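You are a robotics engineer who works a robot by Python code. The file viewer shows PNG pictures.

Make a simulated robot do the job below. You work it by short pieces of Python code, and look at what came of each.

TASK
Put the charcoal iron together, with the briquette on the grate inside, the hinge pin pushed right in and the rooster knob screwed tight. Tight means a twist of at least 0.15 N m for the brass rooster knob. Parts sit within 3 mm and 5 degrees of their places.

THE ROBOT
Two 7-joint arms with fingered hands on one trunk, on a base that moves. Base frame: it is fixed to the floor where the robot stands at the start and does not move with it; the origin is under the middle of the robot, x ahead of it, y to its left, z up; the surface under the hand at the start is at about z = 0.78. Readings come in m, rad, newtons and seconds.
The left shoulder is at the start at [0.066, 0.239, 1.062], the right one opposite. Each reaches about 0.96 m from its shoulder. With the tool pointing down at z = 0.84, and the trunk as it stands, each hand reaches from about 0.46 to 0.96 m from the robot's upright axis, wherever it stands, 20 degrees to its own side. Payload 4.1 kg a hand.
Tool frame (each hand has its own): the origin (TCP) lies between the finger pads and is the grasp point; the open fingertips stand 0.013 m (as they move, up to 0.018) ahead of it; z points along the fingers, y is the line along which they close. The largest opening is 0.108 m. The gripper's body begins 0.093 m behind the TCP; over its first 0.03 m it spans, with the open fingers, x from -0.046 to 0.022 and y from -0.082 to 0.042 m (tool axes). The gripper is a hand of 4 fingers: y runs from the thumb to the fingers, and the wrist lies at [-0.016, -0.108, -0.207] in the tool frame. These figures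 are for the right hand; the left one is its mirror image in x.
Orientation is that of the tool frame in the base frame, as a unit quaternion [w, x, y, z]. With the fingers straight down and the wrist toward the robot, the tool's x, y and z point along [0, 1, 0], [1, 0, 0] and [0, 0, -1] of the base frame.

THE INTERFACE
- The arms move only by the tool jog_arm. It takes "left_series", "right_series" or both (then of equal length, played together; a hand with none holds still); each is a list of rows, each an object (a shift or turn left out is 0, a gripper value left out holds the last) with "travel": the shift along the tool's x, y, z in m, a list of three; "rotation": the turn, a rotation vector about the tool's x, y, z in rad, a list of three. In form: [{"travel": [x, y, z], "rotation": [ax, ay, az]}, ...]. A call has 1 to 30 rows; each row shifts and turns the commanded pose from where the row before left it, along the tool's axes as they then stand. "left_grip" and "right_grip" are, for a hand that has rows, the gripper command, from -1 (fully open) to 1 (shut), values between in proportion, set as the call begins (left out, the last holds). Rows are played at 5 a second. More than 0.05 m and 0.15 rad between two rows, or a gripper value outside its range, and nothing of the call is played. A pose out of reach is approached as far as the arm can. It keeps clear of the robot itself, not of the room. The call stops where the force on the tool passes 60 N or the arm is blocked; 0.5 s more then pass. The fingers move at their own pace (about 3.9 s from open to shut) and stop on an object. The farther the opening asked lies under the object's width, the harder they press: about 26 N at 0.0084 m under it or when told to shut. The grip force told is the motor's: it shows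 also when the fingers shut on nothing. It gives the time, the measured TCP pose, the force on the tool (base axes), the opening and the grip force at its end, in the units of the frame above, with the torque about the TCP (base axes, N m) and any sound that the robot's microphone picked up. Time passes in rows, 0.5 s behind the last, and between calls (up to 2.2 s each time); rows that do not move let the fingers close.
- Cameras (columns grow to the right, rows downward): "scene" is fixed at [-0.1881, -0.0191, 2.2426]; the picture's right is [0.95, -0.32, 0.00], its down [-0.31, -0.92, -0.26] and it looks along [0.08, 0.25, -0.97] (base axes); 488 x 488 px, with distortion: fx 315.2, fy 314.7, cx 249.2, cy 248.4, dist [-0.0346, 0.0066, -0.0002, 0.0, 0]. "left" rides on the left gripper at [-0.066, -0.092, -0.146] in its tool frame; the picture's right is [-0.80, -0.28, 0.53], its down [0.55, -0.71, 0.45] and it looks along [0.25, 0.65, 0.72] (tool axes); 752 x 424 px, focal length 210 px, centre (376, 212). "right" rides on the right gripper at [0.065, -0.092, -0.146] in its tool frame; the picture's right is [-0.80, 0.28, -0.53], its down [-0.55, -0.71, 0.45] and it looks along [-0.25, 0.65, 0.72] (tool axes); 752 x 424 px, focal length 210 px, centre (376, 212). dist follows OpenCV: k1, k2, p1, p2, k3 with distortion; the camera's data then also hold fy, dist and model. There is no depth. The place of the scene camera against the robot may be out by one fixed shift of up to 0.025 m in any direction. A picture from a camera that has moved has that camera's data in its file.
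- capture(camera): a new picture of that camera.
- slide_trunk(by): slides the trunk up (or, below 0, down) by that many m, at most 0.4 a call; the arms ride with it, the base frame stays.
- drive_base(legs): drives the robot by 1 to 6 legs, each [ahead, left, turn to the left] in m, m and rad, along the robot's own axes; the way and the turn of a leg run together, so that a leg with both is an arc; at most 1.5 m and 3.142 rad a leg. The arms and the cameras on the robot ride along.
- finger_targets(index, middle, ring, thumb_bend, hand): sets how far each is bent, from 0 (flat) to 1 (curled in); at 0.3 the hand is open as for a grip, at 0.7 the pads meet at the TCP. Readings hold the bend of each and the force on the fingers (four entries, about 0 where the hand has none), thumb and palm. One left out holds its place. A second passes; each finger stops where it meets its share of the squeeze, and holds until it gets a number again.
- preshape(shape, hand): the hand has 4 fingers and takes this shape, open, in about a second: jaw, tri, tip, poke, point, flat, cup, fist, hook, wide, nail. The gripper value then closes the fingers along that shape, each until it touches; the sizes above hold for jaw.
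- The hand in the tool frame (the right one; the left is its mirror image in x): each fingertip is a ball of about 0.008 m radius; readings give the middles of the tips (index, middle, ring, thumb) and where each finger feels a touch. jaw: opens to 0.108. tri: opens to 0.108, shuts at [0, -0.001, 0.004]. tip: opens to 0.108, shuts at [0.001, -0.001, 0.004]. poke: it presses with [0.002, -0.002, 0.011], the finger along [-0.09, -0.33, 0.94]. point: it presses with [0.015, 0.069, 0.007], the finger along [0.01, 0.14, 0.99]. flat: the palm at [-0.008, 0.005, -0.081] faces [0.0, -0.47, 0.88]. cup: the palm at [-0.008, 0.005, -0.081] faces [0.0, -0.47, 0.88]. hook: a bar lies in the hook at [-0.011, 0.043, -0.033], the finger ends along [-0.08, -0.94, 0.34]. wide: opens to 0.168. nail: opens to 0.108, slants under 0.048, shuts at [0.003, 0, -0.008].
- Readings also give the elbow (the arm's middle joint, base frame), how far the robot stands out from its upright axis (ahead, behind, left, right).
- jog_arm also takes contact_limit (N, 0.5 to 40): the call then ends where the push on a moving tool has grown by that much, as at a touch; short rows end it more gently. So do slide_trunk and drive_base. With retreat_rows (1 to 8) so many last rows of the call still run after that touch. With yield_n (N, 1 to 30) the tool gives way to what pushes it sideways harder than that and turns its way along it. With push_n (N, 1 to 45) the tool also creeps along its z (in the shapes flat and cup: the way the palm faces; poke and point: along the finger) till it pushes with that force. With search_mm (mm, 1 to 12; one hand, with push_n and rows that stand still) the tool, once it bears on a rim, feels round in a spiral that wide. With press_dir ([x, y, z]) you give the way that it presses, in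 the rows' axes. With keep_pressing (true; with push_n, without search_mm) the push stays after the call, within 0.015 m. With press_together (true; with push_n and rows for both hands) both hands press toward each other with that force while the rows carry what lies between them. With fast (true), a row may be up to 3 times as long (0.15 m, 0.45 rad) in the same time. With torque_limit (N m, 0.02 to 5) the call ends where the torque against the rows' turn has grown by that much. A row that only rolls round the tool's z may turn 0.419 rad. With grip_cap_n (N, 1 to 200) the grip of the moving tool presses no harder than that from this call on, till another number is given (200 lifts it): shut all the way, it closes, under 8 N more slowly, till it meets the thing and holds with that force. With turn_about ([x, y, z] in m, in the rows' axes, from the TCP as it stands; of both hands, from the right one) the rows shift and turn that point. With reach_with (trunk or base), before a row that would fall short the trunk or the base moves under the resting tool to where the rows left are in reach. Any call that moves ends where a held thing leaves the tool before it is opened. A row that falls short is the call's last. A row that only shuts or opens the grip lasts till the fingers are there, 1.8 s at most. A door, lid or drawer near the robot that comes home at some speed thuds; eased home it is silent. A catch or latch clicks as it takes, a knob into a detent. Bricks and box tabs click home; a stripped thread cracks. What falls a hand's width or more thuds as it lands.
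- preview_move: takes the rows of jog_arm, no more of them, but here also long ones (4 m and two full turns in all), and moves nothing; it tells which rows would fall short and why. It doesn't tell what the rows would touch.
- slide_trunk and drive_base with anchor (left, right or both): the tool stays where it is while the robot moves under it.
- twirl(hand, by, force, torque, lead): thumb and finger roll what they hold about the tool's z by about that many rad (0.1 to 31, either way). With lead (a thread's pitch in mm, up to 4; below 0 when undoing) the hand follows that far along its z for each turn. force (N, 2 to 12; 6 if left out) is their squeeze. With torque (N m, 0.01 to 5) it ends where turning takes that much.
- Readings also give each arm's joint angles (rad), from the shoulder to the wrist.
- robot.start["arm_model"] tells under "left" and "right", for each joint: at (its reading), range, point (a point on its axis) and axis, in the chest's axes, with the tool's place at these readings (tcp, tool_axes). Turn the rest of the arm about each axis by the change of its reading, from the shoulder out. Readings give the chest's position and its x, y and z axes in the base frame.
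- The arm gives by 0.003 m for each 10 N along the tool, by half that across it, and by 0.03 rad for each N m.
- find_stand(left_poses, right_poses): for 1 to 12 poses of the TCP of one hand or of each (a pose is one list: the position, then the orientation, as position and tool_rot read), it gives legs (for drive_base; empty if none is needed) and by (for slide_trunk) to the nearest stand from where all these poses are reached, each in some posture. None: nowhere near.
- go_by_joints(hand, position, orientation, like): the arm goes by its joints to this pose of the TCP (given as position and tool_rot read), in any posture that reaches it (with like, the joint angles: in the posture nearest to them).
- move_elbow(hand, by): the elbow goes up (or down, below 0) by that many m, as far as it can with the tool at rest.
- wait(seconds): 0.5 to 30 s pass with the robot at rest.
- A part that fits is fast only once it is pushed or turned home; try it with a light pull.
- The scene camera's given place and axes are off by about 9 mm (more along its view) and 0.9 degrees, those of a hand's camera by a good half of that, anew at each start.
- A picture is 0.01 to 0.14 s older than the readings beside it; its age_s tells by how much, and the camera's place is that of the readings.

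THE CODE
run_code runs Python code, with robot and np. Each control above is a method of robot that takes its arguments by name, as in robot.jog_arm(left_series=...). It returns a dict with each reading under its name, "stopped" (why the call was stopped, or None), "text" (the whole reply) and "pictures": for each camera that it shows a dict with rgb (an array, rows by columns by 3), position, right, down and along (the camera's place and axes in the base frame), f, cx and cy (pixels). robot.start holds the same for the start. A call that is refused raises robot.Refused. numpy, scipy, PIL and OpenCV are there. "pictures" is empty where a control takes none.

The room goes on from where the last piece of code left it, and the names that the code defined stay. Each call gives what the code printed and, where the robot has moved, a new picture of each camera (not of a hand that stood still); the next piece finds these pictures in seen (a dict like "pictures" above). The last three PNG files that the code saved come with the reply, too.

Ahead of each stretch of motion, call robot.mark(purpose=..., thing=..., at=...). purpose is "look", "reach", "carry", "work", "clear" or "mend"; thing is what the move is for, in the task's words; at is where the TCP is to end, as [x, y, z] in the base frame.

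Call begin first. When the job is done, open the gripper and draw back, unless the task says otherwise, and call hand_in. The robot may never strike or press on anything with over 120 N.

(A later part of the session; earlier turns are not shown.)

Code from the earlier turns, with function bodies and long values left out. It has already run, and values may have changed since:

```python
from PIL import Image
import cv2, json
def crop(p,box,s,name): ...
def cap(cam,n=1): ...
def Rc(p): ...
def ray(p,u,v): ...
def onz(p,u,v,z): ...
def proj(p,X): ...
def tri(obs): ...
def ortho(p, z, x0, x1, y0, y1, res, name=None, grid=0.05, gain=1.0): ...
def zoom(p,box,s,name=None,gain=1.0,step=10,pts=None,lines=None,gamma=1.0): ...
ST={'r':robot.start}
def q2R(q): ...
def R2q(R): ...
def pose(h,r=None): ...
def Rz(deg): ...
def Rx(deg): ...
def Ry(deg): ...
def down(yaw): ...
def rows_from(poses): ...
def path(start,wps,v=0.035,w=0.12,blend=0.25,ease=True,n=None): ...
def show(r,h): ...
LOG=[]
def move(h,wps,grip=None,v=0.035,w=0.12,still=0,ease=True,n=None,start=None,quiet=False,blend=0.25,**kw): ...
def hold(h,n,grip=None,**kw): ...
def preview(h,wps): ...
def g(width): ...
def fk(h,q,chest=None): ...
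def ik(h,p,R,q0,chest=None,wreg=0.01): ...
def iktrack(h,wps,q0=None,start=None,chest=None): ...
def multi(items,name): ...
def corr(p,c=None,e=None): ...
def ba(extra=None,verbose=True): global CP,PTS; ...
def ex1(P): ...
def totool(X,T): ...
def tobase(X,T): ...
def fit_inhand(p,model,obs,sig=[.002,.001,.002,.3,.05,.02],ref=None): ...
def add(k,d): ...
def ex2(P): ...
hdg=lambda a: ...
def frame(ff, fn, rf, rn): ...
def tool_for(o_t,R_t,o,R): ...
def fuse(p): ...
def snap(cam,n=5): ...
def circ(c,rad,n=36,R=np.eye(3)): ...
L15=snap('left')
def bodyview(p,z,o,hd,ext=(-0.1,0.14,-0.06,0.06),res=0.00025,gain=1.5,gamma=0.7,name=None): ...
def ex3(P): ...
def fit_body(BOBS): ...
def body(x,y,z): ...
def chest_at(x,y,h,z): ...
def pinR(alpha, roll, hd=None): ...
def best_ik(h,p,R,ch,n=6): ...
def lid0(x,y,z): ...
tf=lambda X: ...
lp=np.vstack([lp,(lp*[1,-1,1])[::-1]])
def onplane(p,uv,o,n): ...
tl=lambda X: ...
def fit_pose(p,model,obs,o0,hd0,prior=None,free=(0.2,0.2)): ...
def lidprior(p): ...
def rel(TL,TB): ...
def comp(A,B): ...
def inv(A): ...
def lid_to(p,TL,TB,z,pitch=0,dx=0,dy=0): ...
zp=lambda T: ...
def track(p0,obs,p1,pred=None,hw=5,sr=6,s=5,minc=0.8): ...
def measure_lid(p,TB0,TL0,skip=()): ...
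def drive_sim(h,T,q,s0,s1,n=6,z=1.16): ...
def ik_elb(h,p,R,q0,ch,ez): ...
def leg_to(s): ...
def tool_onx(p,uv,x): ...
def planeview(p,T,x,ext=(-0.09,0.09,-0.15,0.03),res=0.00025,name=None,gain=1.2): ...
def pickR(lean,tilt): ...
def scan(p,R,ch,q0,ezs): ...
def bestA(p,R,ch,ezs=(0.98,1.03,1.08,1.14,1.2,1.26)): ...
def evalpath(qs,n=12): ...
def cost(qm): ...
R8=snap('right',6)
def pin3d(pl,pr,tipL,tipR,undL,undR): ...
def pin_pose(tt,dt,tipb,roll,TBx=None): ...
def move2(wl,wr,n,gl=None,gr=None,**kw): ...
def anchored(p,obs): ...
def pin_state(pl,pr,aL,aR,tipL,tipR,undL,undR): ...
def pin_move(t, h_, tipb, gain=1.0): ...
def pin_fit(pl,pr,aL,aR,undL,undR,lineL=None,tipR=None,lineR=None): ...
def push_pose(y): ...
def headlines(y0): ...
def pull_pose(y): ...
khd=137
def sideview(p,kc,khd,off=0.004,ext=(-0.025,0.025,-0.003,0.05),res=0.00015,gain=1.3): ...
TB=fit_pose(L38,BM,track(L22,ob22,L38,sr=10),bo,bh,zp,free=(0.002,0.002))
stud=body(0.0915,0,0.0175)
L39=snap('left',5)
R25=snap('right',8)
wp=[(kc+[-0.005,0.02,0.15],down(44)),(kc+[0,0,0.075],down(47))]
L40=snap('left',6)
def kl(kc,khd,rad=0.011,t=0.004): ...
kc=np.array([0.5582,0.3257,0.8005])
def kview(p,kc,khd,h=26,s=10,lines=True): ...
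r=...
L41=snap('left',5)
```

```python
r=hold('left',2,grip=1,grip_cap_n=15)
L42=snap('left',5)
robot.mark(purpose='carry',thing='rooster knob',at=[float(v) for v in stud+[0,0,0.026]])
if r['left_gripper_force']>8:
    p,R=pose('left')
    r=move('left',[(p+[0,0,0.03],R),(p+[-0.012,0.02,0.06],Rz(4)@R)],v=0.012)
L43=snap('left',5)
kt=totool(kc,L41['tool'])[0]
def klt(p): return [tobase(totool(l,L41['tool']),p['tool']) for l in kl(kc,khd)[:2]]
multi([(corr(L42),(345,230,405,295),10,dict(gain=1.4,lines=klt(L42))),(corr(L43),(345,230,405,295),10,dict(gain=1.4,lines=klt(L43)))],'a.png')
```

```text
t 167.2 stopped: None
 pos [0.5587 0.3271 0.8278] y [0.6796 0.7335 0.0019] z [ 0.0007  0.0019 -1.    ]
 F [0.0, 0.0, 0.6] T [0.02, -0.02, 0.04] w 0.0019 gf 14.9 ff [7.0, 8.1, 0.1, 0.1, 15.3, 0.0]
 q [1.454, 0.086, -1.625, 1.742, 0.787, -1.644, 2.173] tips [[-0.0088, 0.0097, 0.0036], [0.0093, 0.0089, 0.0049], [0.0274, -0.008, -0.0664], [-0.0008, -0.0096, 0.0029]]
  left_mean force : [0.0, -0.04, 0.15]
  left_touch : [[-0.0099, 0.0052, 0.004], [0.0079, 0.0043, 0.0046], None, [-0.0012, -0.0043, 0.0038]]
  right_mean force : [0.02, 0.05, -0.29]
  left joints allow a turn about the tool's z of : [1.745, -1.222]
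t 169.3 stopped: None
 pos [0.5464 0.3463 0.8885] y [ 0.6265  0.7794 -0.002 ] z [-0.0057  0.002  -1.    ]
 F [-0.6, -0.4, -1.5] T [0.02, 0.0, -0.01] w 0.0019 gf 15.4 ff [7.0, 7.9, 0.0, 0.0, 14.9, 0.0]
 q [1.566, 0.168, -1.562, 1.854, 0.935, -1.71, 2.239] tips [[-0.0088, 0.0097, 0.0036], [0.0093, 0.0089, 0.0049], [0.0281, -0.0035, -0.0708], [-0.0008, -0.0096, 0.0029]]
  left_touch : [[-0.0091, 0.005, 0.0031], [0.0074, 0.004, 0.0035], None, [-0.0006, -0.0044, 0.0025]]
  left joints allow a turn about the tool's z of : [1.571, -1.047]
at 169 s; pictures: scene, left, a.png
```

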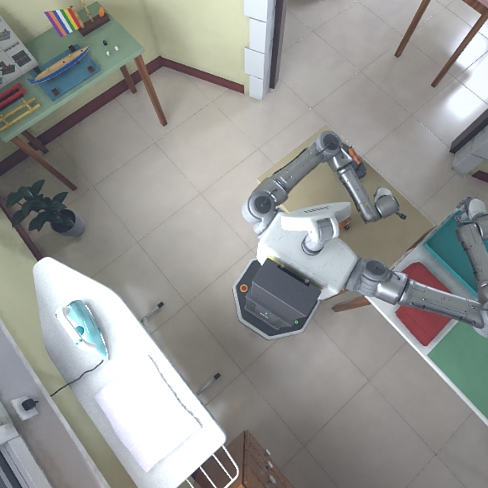

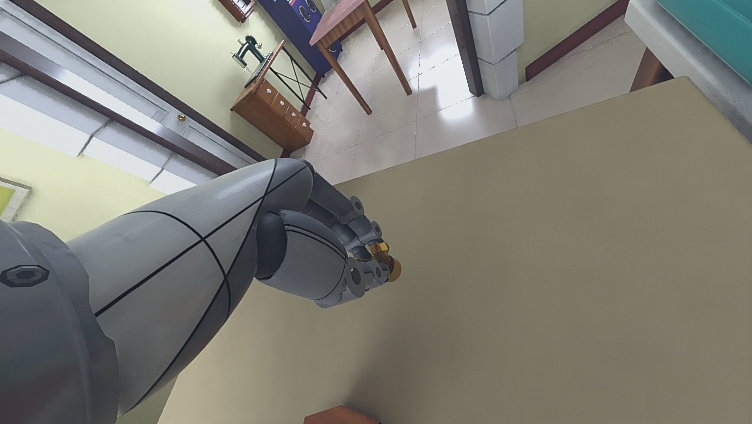

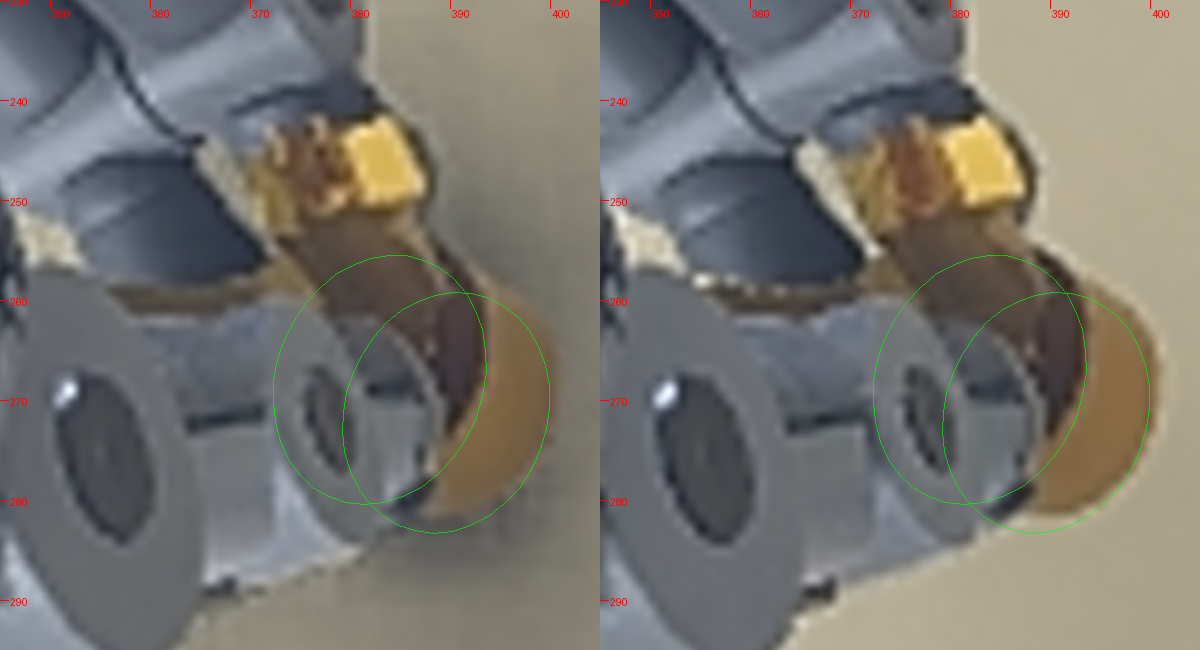

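```python
Y0,Y1=107,-73
wp=[([0.505,0.48,0.985],down(70)),(stud+[0,0,0.107],down(Y0)),(stud+[0,0,0.052],down(Y0))]
pv=preview('left',wp+[(stud+[0,0,0.025],down(Y0)),(stud+[0,0,0.02],down(17)),(stud+[0,0,0.015],down(Y1)),(stud+[0,0,0.06],down(Y1)),(stud+[0,0,0.06],down(17)),(stud+[0,0,0.06],down(Y0))])
r=move('left',wp,v=0.022,w=0.08,blend=0.4); print(r['left_elbow'])
L44=snap('left',6)
zoom(corr(L44),(340,210,470,330),8,'a.png',gain=1.4,lines=klt(L44)+[circ(stud,0.004),circ(stud-[0,0,0.0115],0.005),tobase(lp+[0.0915,0,0.006],TB)])
```

```text
every row is in reach
left fingertips at the last pose, as now bent (base frame): [[0.515, 0.711, 0.933], [0.498, 0.704, 0.932], [0.483, 0.687, 1.008], [0.513, 0.69, 0.935]]
t 174.4 stopped: None
 pos [0.5086 0.6967 0.9294] y [-0.2908  0.9568 -0.0029] z [ 0.0062 -0.0011 -1.    ]
 F [-0.1, 0.3, -1.4] T [0.02, 0.02, 0.0] w 0.0021 gf 15.0 ff [6.6, 7.5, 0.0, 0.0, 14.0, 0.0]
 q [1.618, 0.593, -1.646, 1.559, 1.293, -1.719, 2.466] tips [[-0.0088, 0.0097, 0.0036], [0.009, 0.0091, 0.0036], [0.0281, -0.0035, -0.0708], [-0.0011, -0.0099, 0.0026]]
  left_touch : [[-0.0091, 0.005, 0.0041], [0.0098, 0.0036, 0.0039], None, [0.0002, -0.0038, 0.0025]]
  left joints allow a turn about the tool's z of : [1.92, -1.222]
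[0.2008, 0.6792, 1.2219]
at 174 s; pictures: scene, left, a.png
```

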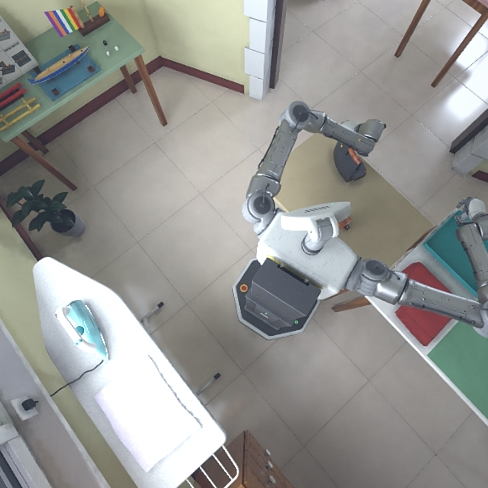

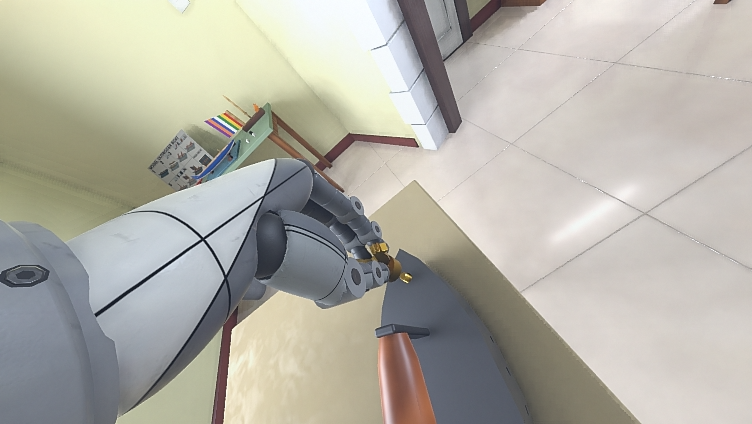

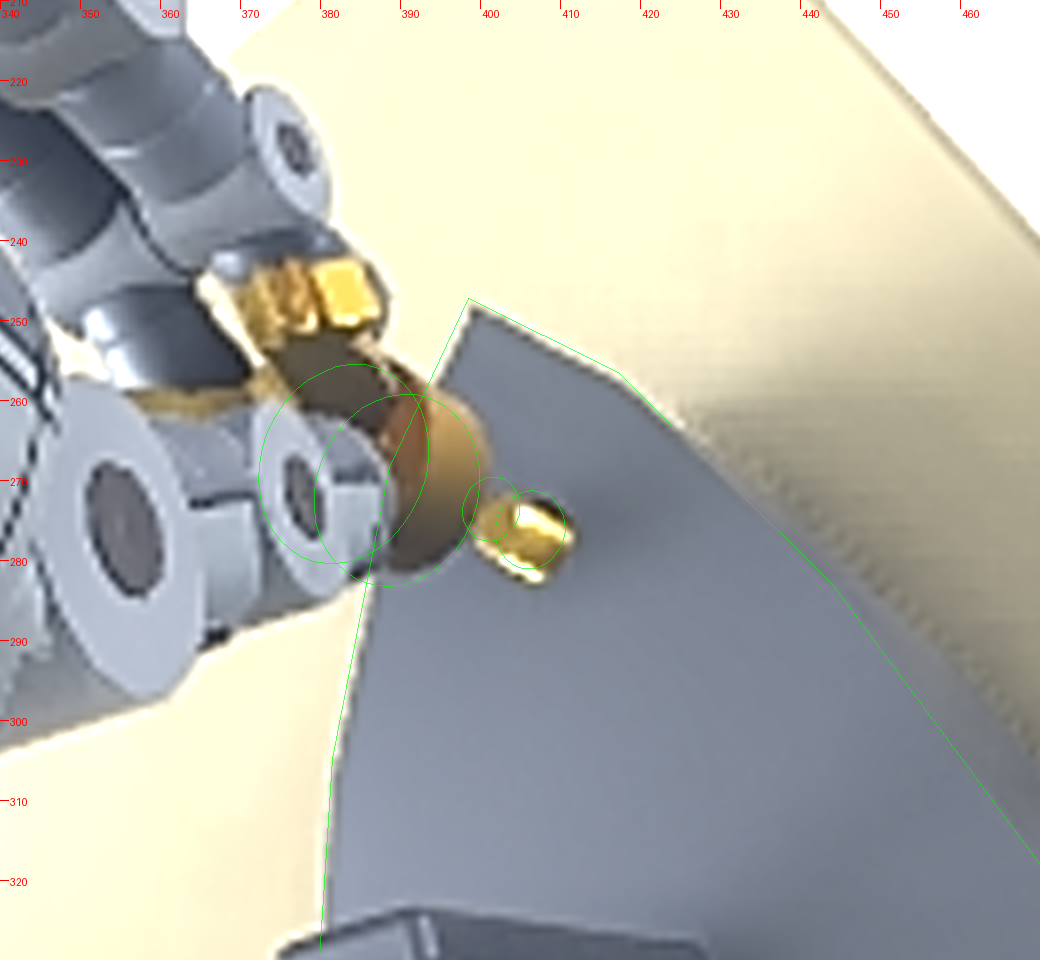

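```python
print(L44['tool'])
print(onz(corr(L44),402.6,275.1,0.878), onz(corr(L44),407.2,277.6,0.8665), stud, body(0.0915,0,0.017))
```

```text
(array([0.5081, 0.6964, 0.9293]), array([[-0.9567, -0.2912,  0.0056],
       [-0.2912,  0.9567, -0.0001],
       [-0.0053, -0.0017, -1.    ]]))
[0.5108 0.6964 0.878 ] [0.5106 0.6965 0.8665] [0.5099 0.698  0.8786] [0.5099 0.698  0.8781]
at 174 s; pictures: none, as the robot has not moved
```

```python
L45=snap('left',6)
c=corr(L45)
stud2=np.array([0.5107,0.6965,0.878])
ls=[circ(stud2,0.004),circ(stud2-[0,0,0.0115],0.004)]+klt(L45)
multi([(c,(340,180,460,330),6,dict(gain=1.3)),(c,(340,180,460,330),6,dict(gain=1.3,lines=ls))],'a.png')
Image.fromarray(L45['rgb']).save('b.png')
print(L45['tool'], klt(L45)[0].mean(0), totool(klt(L45)[0][:-1].mean(0),L45['tool']))
show(ST['r'],'left')
```

```text
(array([0.5081, 0.6964, 0.9293]), array([[-0.9567, -0.2912,  0.0056],
       [-0.2912,  0.9567, -0.0001],
       [-0.0053, -0.0017, -1.    ]])) [0.509  0.6953 0.9022] [[-0.0002 -0.0014  0.0272]]
t 174.4 stopped: None
 pos [0.5086 0.6967 0.9294] y [-0.2908  0.9568 -0.0029] z [ 0.0062 -0.0011 -1.    ]
 F [-0.1, 0.3, -1.4] T [0.02, 0.02, 0.0] w 0.0021 gf 15.0 ff [6.6, 7.5, 0.0, 0.0, 14.0, 0.0]
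 q [1.618, 0.593, -1.646, 1.559, 1.293, -1.719, 2.466] tips [[-0.0088, 0.0097, 0.0036], [0.009, 0.0091, 0.0036], [0.0281, -0.0035, -0.0708], [-0.0011, -0.0099, 0.0026]]
  left_touch : [[-0.0091, 0.005, 0.0041], [0.0098, 0.0036, 0.0039], None, [0.0002, -0.0038, 0.0025]]
  left joints allow a turn about the tool's z of : [1.92, -1.222]
at 174 s; pictures: a.png, b.png
```

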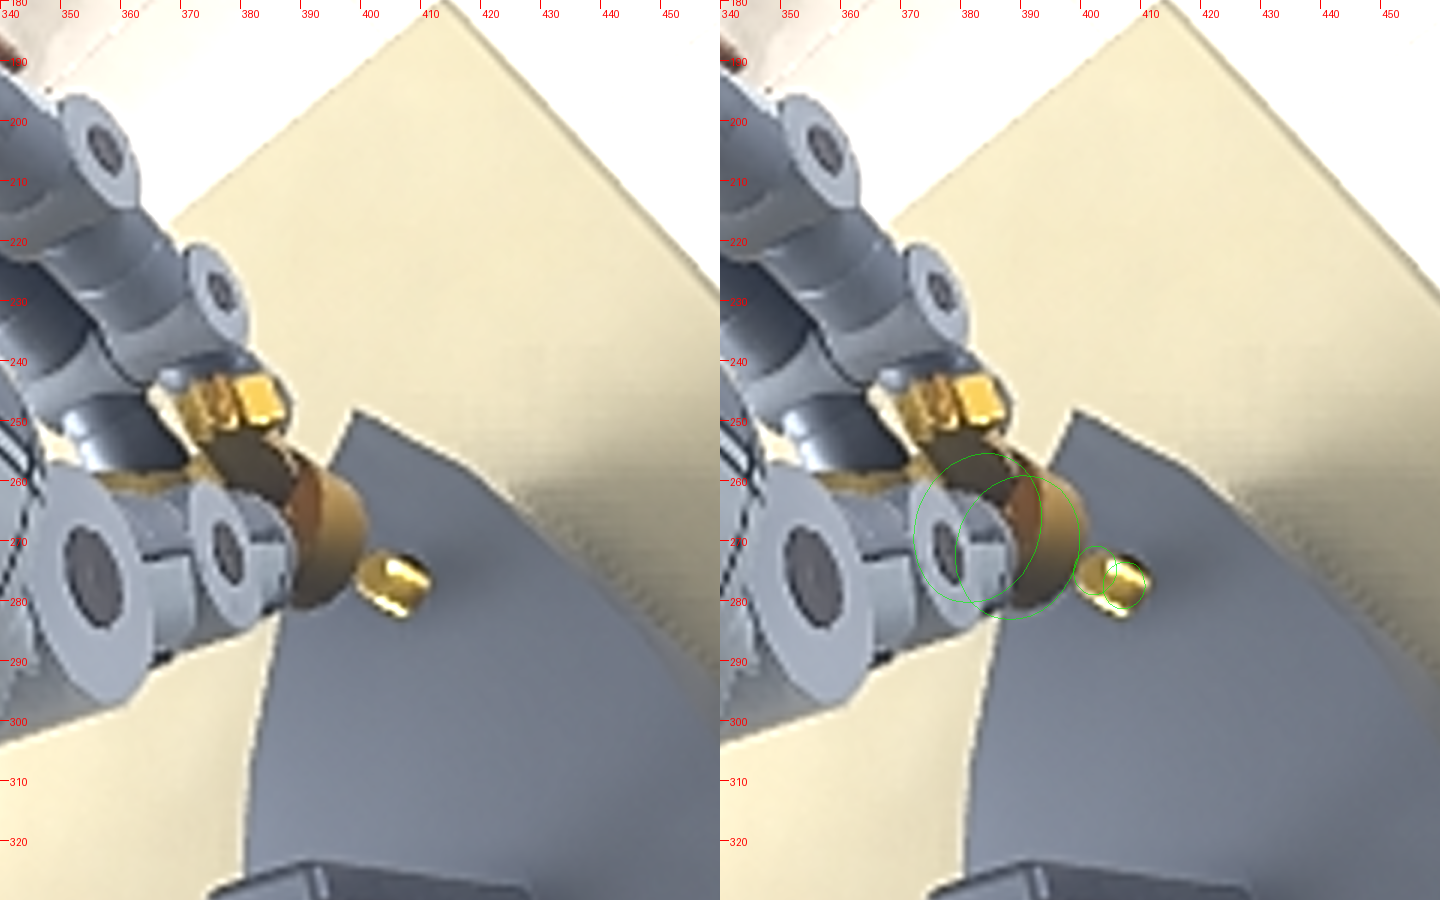

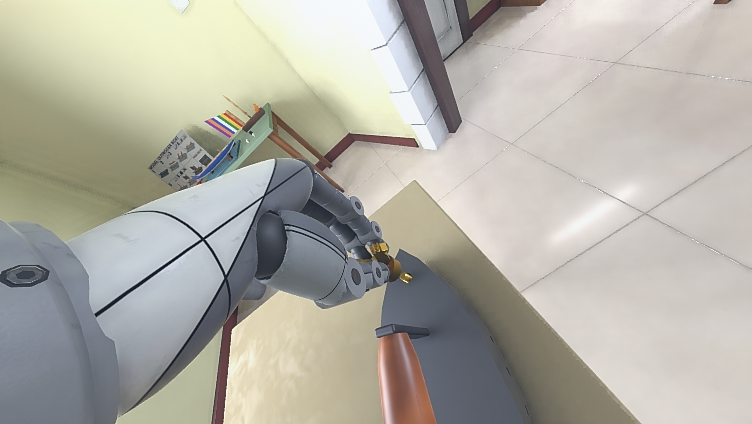

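```python
KX=np.array([0.5104,0.6959])
robot.mark(purpose='carry',thing='rooster knob',at=[0.5104,0.6959,0.904])
r=move('left',[([*KX,0.916],down(107)),([*KX,0.9085],down(107))],v=0.006,start=L45['tool'],contact_limit=3)
L46=snap('left',6); c=corr(L46)
def kft(p,off=(-0.0005,0.0005,0.027)):
    T=p['tool']; o=np.array(off)
    a=np.linspace(0,2*np.pi,40); ring=np.stack([0.011*np.cos(a),0.011*np.sin(a),0*a],1)
    return [tobase(o+ring,T),tobase(o+ring-[0,0,0.012],T)]
ls=[circ(stud2,0.004),circ(stud2-[0,0,0.0115],0.004)]+kft(L46)
multi([(c,(340,200,440,310),7,dict(gain=1.3)),(c,(340,200,440,310),7,dict(gain=1.3,lines=ls,pts=[onz(corr(L45),399,248.4,0.8665)]))],'a.png')
print(L46['tool'])
```

```text
t 176.1 stopped: None
 pos [0.5101 0.6983 0.9093] y [-0.2927  0.9562  0.0048] z [-0.0065  0.0031 -1.    ]
 F [-0.2, 0.5, -1.1] T [-0.02, 0.0, -0.03] w 0.0021 gf 14.9 ff [6.6, 7.5, 0.0, 0.1, 14.1, 0.1]
 q [1.599, 0.567, -1.674, 1.525, 1.283, -1.695, 2.464] tips [[-0.0088, 0.0097, 0.0036], [0.009, 0.0091, 0.0036], [0.0281, -0.0035, -0.0708], [-0.0011, -0.0099, 0.0026]]
  left_touch : [[-0.0091, 0.0049, 0.0038], [0.0086, 0.0041, 0.0039], None, [-0.0012, -0.0042, 0.0032]]
  left joints allow a turn about the tool's z of : [1.92, -1.222]
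(array([0.5102, 0.6984, 0.9092]), array([[-0.9562, -0.2926, -0.0061],
       [-0.2926,  0.9562,  0.0032],
       [ 0.0049,  0.0048, -1.    ]]))
at 176 s; pictures: scene, left, a.png
```

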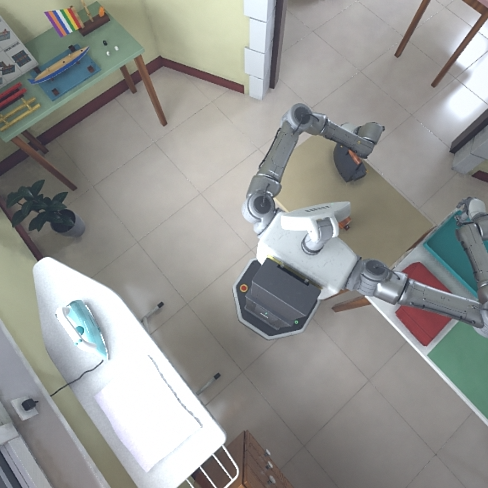

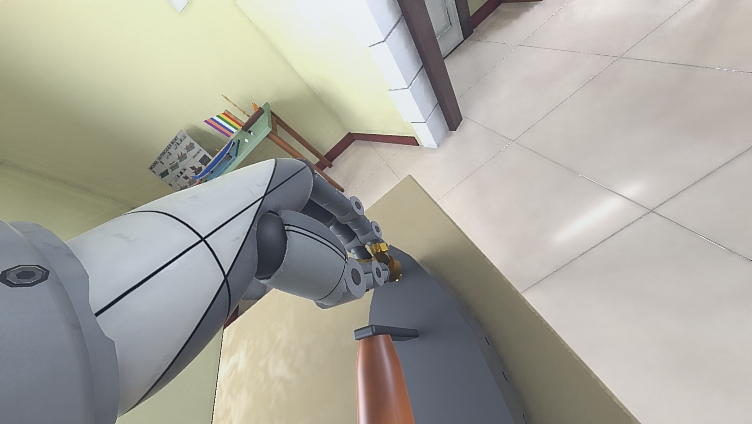

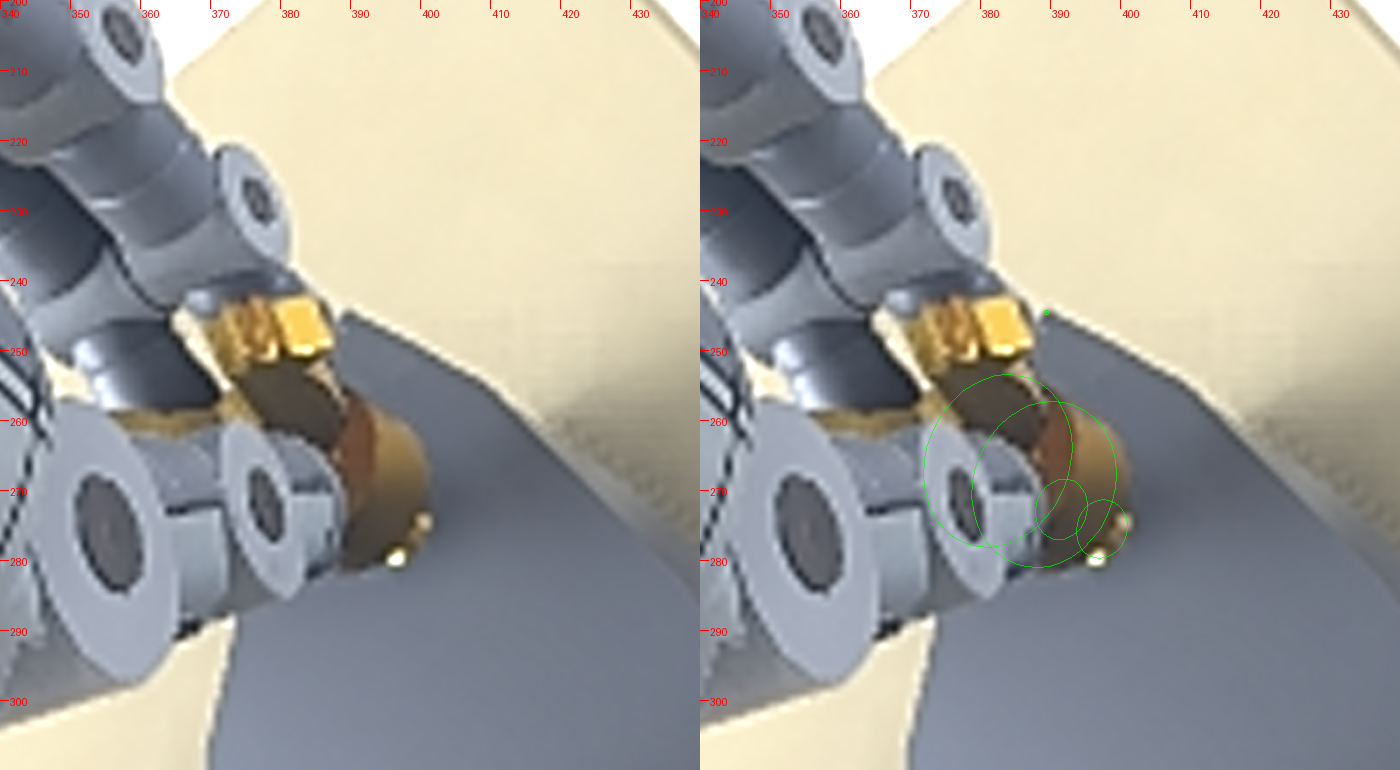

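```python
r=move('left',[([0.5102,0.6961,0.908],down(107)),([0.5102,0.6961,0.899],down(107))],v=0.0013,ease=False,start=L46['tool'],contact_limit=2.5)
L47=snap('left',6); c=corr(L47)
tipw=onz(corr(L45),399,248.4,0.8665)
ls=[circ(stud2,0.004),circ(stud2-[0,0,0.0115],0.004)]+kft(L47)
multi([(c,(340,200,440,310),7,dict(gain=1.3)),(c,(340,200,440,310),7,dict(gain=1.3,lines=ls,pts=[tipw]))],'a.png')
print(L47['tool']); print(r['text'][:600])
```

```text
t 178.0 stopped: stopped in row 7 (left hand): the force on the tool changed by as much as was asked; the commanded pose now lies on the row's line, as far along as the tool got
 pos [0.5097 0.696  0.9048] y [-0.2908  0.9568 -0.0023] z [ 0.0023 -0.0017 -1.    ]
 F [0.1, 0.1, 0.0] T [0.0, 0.0, -0.04] w 0.0027 gf 15.4 ff [6.7, 7.9, 0.0, 0.0, 14.6, 0.1]
 q [1.592, 0.567, -1.67, 1.536, 1.276, -1.693, 2.478] tips [[-0.0088, 0.0097, 0.0036], [0.009, 0.0091, 0.0036], [0.0281, -0.0035, -0.0708], [-0.0011, -0.0099, 0.0026]]
  left_touch : [[-0.0095, 0.0047, 0.0039], [0.0103, 0.0024, 0.0037], None, [-0.001, -0.0039, 0.0034]]
  left joints allow a turn about the tool's z of : [1.92, -1.222]
  stopped in row 7 (left hand) : the force on the tool changed by as much as was asked; the commanded pose now lies on the row's line, as far along as the tool got
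(array([0.5096, 0.6954, 0.905 ]), array([[-0.9565, -0.2916,  0.0028],
       [-0.2916,  0.9565, -0.0007],
       [-0.0024, -0.0015, -1.    ]]))
time_s: 178.0
left_position: [0.5097, 0.696, 0.9048]
left_tool_rot: [0.001, -0.147, 0.989, -0.001]
left_ft_force: [0.1, 0.1, 0.0]
left_ft_torque: [0.0, 0.0, -0.04]
left_grip_width: 0.0027
left_gripper_force: 15.4
left_shape: tri
left_bend: [0.69, 0.69, 1.0, 0.69]
left_finger forces: [6.7, 7.9, 0.0, 0.0, 14.6, 0.1]
left_fingertips: [[-0.0088, 0.0097, 0.0036], [0.009, 0.0091, 0.0036], [0.0281, -0.0035, -0.0708], [-0.0011, -0.0099, 0.0026]]
left_touch: [[-0.0095, 0.0047, 0.0039], [0.0103, 0.0024, 0.0037], -, [-0.001, -0.0039, 0.0034]]
left_joint angles: [1.592, 0.567, -1.67, 1.536, 1.276, -1.693,
at 178 s; pictures: scene, left, a.png
```

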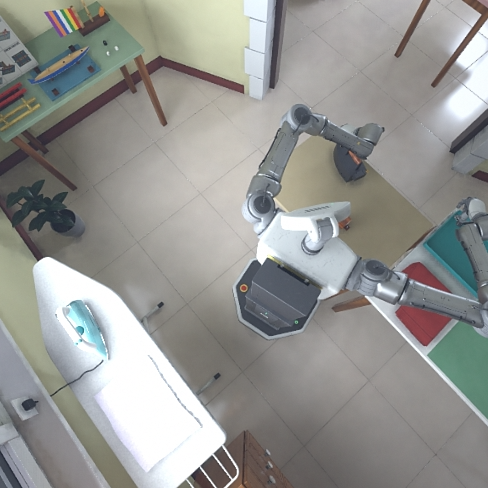

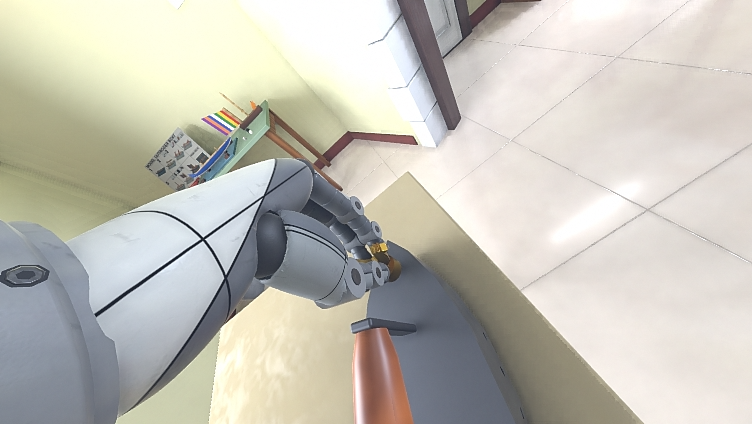

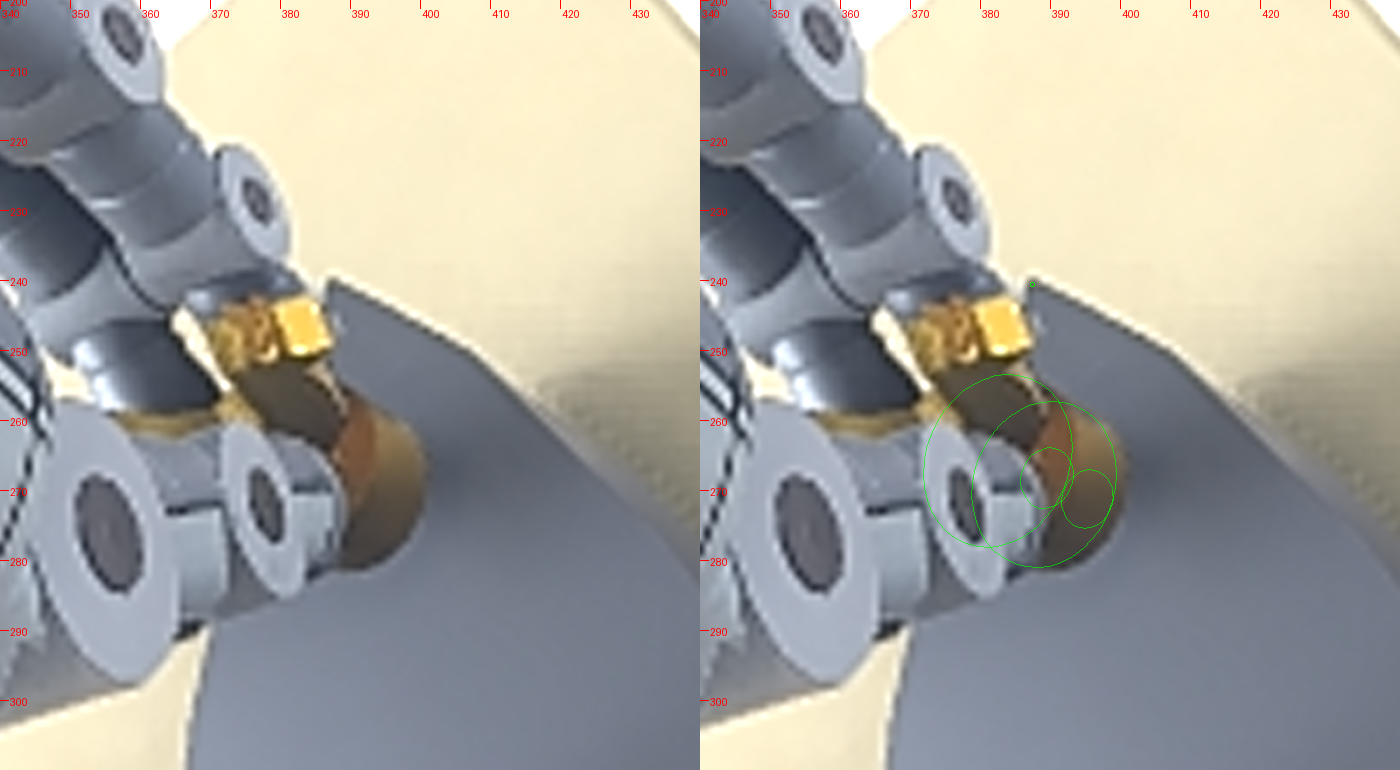

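```python
from scipy.optimize import least_squares
def samp(p,uv):
    a=p.get('flt',p['rgb']).astype(np.float32)
    return cv2.remap(a,uv[None,:,0].astype(np.float32),uv[None,:,1].astype(np.float32),cv2.INTER_CUBIC)[0]
def footedge(p,c0=(390,269),angs=np.arange(-70,100,10)):
    out=[]
    for a in np.radians(angs):
        d=np.array([np.cos(a),np.sin(a)]); rr=np.arange(8,16,0.1); uv=np.array(c0)+rr[:,None]*d
        s=samp(p,uv); b=s[:,2]
        gq=np.gradient(b); k=np.argmax(np.convolve(gq,np.ones(9)/9,'same'))
        out.append(uv[k])
    return np.array(out)
for P in (L45,L47):
    c=corr(P); E=footedge(P); T=P['tool']
    o=totool(c['position'],T)[0]
    pts=[]
    for u,v in E:
        d=T[1].T@ray(c,u,v); pts.append((o+d*(0.027-o[2])/d[2])[:2])
    pts=np.array(pts)
    f=least_squares(lambda x:np.linalg.norm(pts-x[:2],axis=1)-x[2],[0,0,0.011],loss='soft_l1',f_scale=0.0002)
    print('free',f.x*1000,np.round(f.fun*1000,2))
    for rad in (0.011,0.012):
        f=least_squares(lambda x:np.linalg.norm(pts-x[:2],axis=1)-rad,[0,0],loss='soft_l1',f_scale=0.0002); print(rad,f.x*1000,np.std(f.fun)*1000)
# lid tip by edge lines
def edge_line(p,a,b,n=12,half=3):
    a=np.array(a,float);b=np.array(b,float); d=(b-a)/np.linalg.norm(b-a); nn=np.array([-d[1],d[0]]); out=[]
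    for t in np.linspace(0,1,n):
        rr=np.arange(-half,half,0.1); uv=a+(b-a)*t+rr[:,None]*nn
        s=samp(p,uv).mean(1); gq=np.abs(np.convolve(np.gradient(s),np.ones(9)/9,'same')); out.append(uv[np.argmax(gq)])
    return np.array(out)
def isect(A,B):
    def L(P):
        m=P.mean(0); d=np.linalg.svd(P-m)[2][1]; return d,d@m
    (n1,c1),(n2,c2)=L(A),L(B); return np.linalg.solve([n1,n2],[c1,c2])
t45=isect(edge_line(L45,(402,250),(415,256.5)),edge_line(L45,(398,250.5),(395.5,256),half=2))
k45=isect(edge_line(L45,(402,250),(415,256.5)),edge_line(L45,(422,261),(437,273)))
k47=isect(edge_line(L47,(390,241.5),(404,248.5)),edge_line(L47,(411,253),(427,267)))
print(t45,k45,k47)
w45=onz(corr(L45),*k45,0.8665); w47=onz(corr(L47),*k47,0.8665); print(w45,w47)
s47=stud2+(w47-w45); print('stud in tool L47',totool(s47,L47['tool'])*1000)
# left edge
for P,a,b in ((L45,(385.5,286),(381.5,305)),(L47,(370,292),(367,305))):
    e=edge_line(P,a,b); W=np.array([onz(corr(P),u,v,0.8665) for u,v in e]); print(W[[0,5,-1]])
```

```text
free [-1.9805 -1.9844  9.8836] [ 1.84 -1.4   0.08  0.1  -0.28 -0.45 -0.02  0.31 -0.1   4.48 -0.08  1.22 -0.06 -0.17 -0.06  0.03  0.  ]
0.011 [-0.9457 -1.0946] 1.3697416975246055
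0.012 [ 0.1013 -0.5121] 1.5160840866462981
free [-1.3931 -0.9833 10.7549] [ 0.87  0.47 -0.47 -0.42 -0.79  1.46 -1.08 -0.04 -0.05  0.37  0.1   0.05  0.12  0.05 -0.04  0.   -0.3 ]
0.011 [-1.2337 -0.7591] 0.5656722907821801
0.012 [-0.1052 -0.2015] 0.6516194897440538
[399.2133 247.9609] [413.6839 255.7455] [407.6733 250.0878]
[0.5211 0.718  0.8665] [0.5263 0.7144 0.8665]
stud in tool L47 [[-5.1831 -4.2076 27.0574]]
[[0.4841 0.6922 0.8665]
 [0.4816 0.6835 0.8665]
 [0.478  0.6737 0.8665]]
[[0.4802 0.6819 0.8665]
 [0.4787 0.6765 0.8665]
 [0.4765 0.6703 0.8665]]
at 178 s; pictures: none, as the robot has not moved
```

```python
def rect(P,x0=0.465,x1=0.560,y0=0.665,y1=0.745,z=0.8665,res=0.0002):
    X,Y=np.meshgrid(np.arange(x0,x1,res),np.arange(y1,y0,-res)); W=np.stack([X.ravel(),Y.ravel(),np.full(X.size,z)],1)
    uv=proj(corr(P),W).reshape(*X.shape,2).astype(np.float32)
    return cv2.remap(P.get('flt',P['rgb']).astype(np.float32),uv[...,0],uv[...,1],cv2.INTER_CUBIC)
A,B,C=[rect(P) for P in (L45,L46,L47)]
ov=np.stack([A.mean(2),C.mean(2),C.mean(2)],2)
Image.fromarray(np.clip(np.hstack([A,C,ov])*1.3,0,255).astype(np.uint8)).save('a.png')
def wedge(P,a,b,half=0.003,n=12):
    out=[]; a=np.array(a);b=np.array(b); d=(b-a)/np.linalg.norm(b-a); nn=np.array([-d[1],d[0]]); rr=np.arange(-half,half,0.0001)
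    for t in np.linspace(0,1,n):
        W=np.c_[a+(b-a)*t+rr[:,None]*nn,np.full(len(rr),0.8665)]; s=samp(P,proj(corr(P),W)).mean(1)
        out.append(rr[np.argmax(np.abs(np.convolve(np.gradient(s),np.ones(9)/9,'same')))])
    return nn,np.array(out)
segs=[[onz(corr(L45),*q,0.8665)[:2] for q in s] for s in (((402,250),(415,256.5)),((422,261),(437,273)),((385,289),(381.5,305)))]
for P in (L46,L47):
    M=[];v=[]
    for a,b in segs:
        n_,e0=wedge(L45,a,b); _,e1=wedge(P,a,b); M.append(n_); v.append(np.median(e1-e0))
    d=np.linalg.lstsq(np.array(M),np.array(v),rcond=None)[0]; print(np.array(v)*1000,d*1000,'stud in tool',totool(stud2+[*d,0],P['tool'])*1000)
```

```text
[ 0.2   0.   -0.55] [-0.4063  0.5282] stud in tool [[ 0.1781 -1.4896 31.2356]]
[ 0.4   0.   -0.55] [-0.3843  0.6518] stud in tool [[-1.1507  1.4579 27.0392]]
at 178 s; pictures: a.png
```

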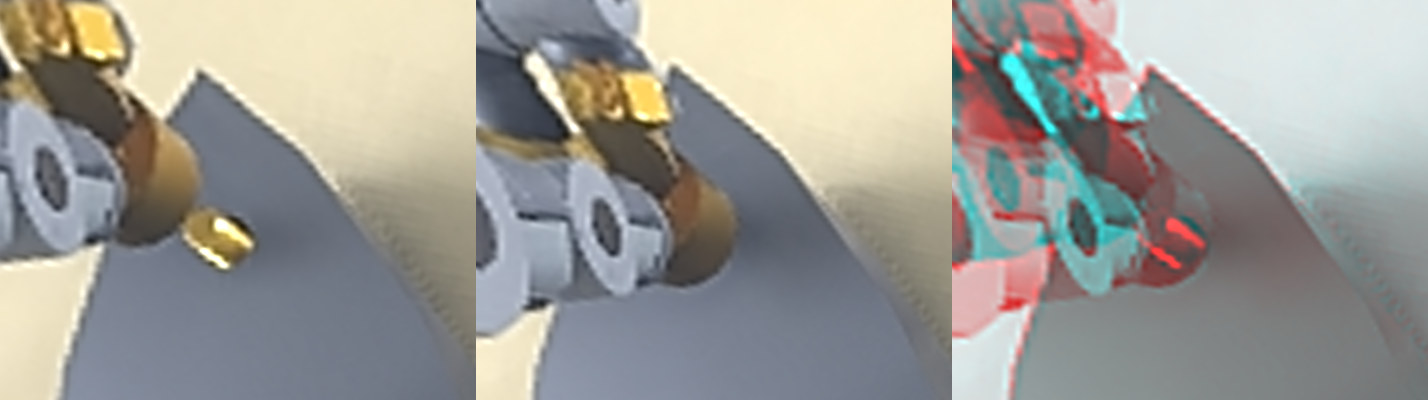

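```python
rows=[{'travel':[-0.0002,0.00085,0]}]*2+[{'travel':[0,0,0.001]}]*5
r=robot.jog_arm(left_series=rows,contact_limit=3); ST['r']=r; LOG.append(r); show(r,'left')
L48=snap('left',6); c=corr(L48)
def reg(P):
    M=[];v=[]
    for a,b in segs:
        n_,e0=wedge(L45,a,b); _,e1=wedge(P,a,b); M.append(n_); v.append(np.median(e1-e0))
    d=np.linalg.lstsq(np.array(M),np.array(v),rcond=None)[0]; print(np.array(v)*1000,d*1000,'stud in tool',totool(stud2+[*d,0],P['tool'])*1000); return d
reg(L48)
ls=[circ(stud2,0.004),circ(stud2-[0,0,0.0115],0.004)]+kft(L48)
multi([(c,(340,200,440,310),7,dict(gain=1.3)),(c,(340,200,440,310),7,dict(gain=1.3,lines=ls,pts=[tipw]))],'a.png')
print(L48['tool'])
```

```text
t 179.7 stopped: stopped in row 6 (left hand): the force on the tool changed by as much as was asked; the commanded pose now lies on the row's line, as far along as the tool got
 pos [0.5116 0.6973 0.9058] y [-0.2908  0.9568 -0.0023] z [ 0.0023 -0.0017 -1.    ]
 F [0.1, 0.0, 0.3] T [0.01, -0.01, 0.01] w 0.0025 gf 14.8 ff [6.8, 8.0, 0.1, 0.0, 14.8, 0.0]
 q [1.59, 0.567, -1.669, 1.531, 1.272, -1.691, 2.473] tips [[-0.0088, 0.0097, 0.0036], [0.0084, 0.0078, 0.004], [0.0281, -0.0035, -0.0708], [-0.0011, -0.0099, 0.0026]]
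  left_touch : [[-0.0094, 0.0048, 0.0041], [0.0091, 0.0029, 0.0045], None, [-0.0007, -0.0041, 0.0029]]
  left joints allow a turn about the tool's z of : [1.92, -1.222]
  stopped in row 6 (left hand) : the force on the tool changed by as much as was asked; the commanded pose now lies on the row's line, as far along as the tool got
[ 0.9  0.5 -0.8] [-0.3938  1.352 ] stud in tool [[ 0.3891  1.1002 27.723 ]]
(array([0.511 , 0.6969, 0.9057]), array([[-0.9566, -0.2915,  0.0016],
       [-0.2915,  0.9566, -0.0003],
       [-0.0014, -0.0007, -1.    ]]))
at 180 s; pictures: scene, a.png
```

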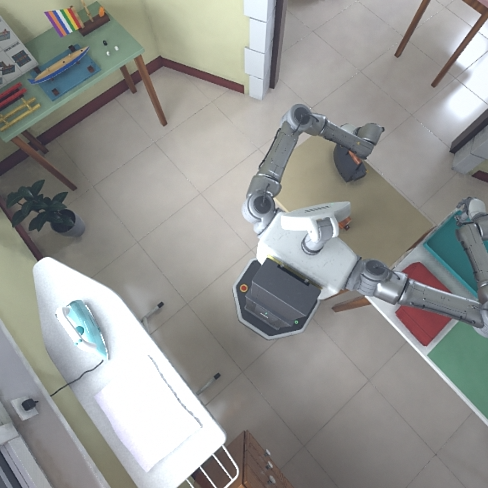

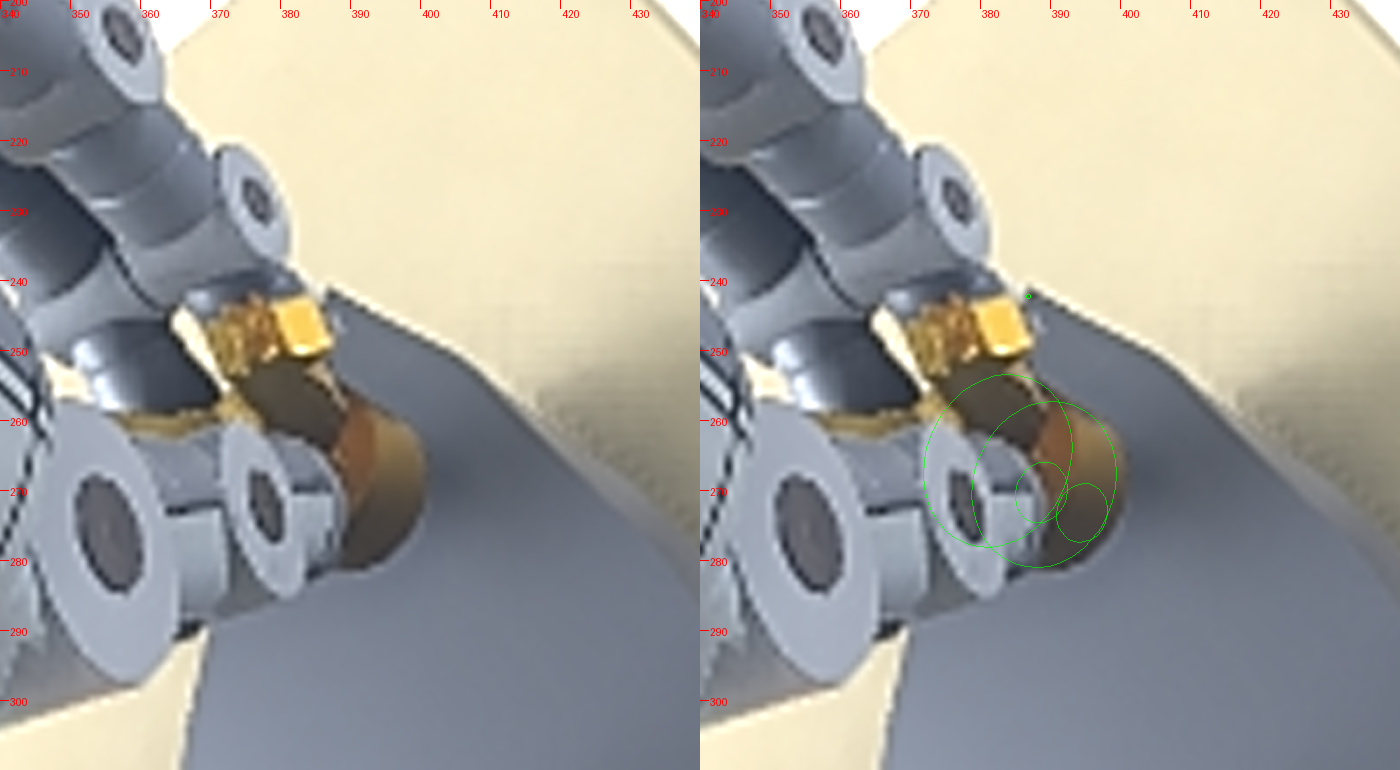

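```python
r=hold('left',3,push_n=5,search_mm=3)
print(r['text'][-900:])
L49=snap('left',6); c=corr(L49); reg(L49)
ls=[circ(stud2,0.004),circ(stud2-[0,0,0.0115],0.004)]+kft(L49)
multi([(c,(340,200,440,310),7,dict(gain=1.3)),(c,(340,200,440,310),7,dict(gain=1.3,lines=ls,pts=[tipw]))],'a.png')
print(L49['tool'])
```

```text
t 185.6 stopped: stopped in row 3 (left hand): it sank and bears again, or is held from two sides; the commanded pose is now the measured one
 pos [0.5088 0.6977 0.8975] y [-0.2928  0.9561 -0.0084] z [-0.0084 -0.0114 -0.9999]
 F [-2.3, -2.5, 1.7] T [-0.03, 0.02, 0.0] w 0.0025 gf 15.0 ff [6.7, 7.5, 0.0, 0.0, 15.1, 0.0]
 q [1.573, 0.562, -1.662, 1.518, 1.267, -1.695, 2.463] tips [[-0.0096, 0.009, 0.0037], [0.0084, 0.0078, 0.004], [0.0281, -0.0035, -0.0708], [-0.0011, -0.0099, 0.0026]]
  left_mean force : [-0.33, -0.28, 2.02]
  left_touch : [[-0.0102, 0.0043, 0.0041], [0.0089, 0.003, 0.004], None, [-0.0002, -0.0045, 0.0033]]
  right_mean force : [-0.08, 0.02, -0.08]
  left joints allow a turn about the tool's z of : [1.92, -1.222]
  the left tool went since the first touch : [-0.0023, 0.0008, -0.007]
  stopped in row 3 (left hand) : it sank and bears again, or is held from two sides; the commanded pose is now the measured one
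grip_width: 0.0295
right_gripper_force: 0.0
right_shape: tip
right_bend: [0.59, 0.93, 0.95, 0.58]
right_finger forces: [0.0, 0.0, 0.0, 0.1, 0.1, 0.0]
right_fingertips: [[-0.0008, 0.0221, 0.0045], [-0.0101, -0.004, -0.0511], [-0.0273, -0.0077, -0.0601], [-0.0012, -0.024, 0.0029]]
right_joint angles: [1.187, 1.789, -1.379, 2.08, 1.278, -0.483, 0.565]
right_elbow: [0.5307, -0.223, 1.2707]
left joints allow a turn about the tool's z of: [1.92, -1.222]
the left tool went since the first touch: [-0.0023, 0.0008, -0.007]
trunk travel left (down, up): [-0.669, 0.271]
robot x, y, heading: [0.0303, 0.148, 0.688]
stands out: [0.76, 0.289, 0.374, 0.684]
chest position: [0.0361, 0.148, 1.1622]
chest axes: [[0.7717, 0.636, -0.0037], [-0.636, 0.7717, 0.0017], [0.004, 0.001, 1.0]]
stopped in row 3 (left hand): it sank and bears again, or is held from two sides; the commanded pose is now the measured one
[ 0.6   0.25 -0.7 ] [-0.414   0.9894] stud in tool [[-1.865  -0.1884 19.6317]]
(array([0.5086, 0.6973, 0.8976]), array([[-0.9561, -0.2931, -0.0082],
       [-0.293 ,  0.9561, -0.0093],
       [ 0.0106, -0.0065, -0.9999]]))
at 186 s; pictures: scene, left, a.png
```

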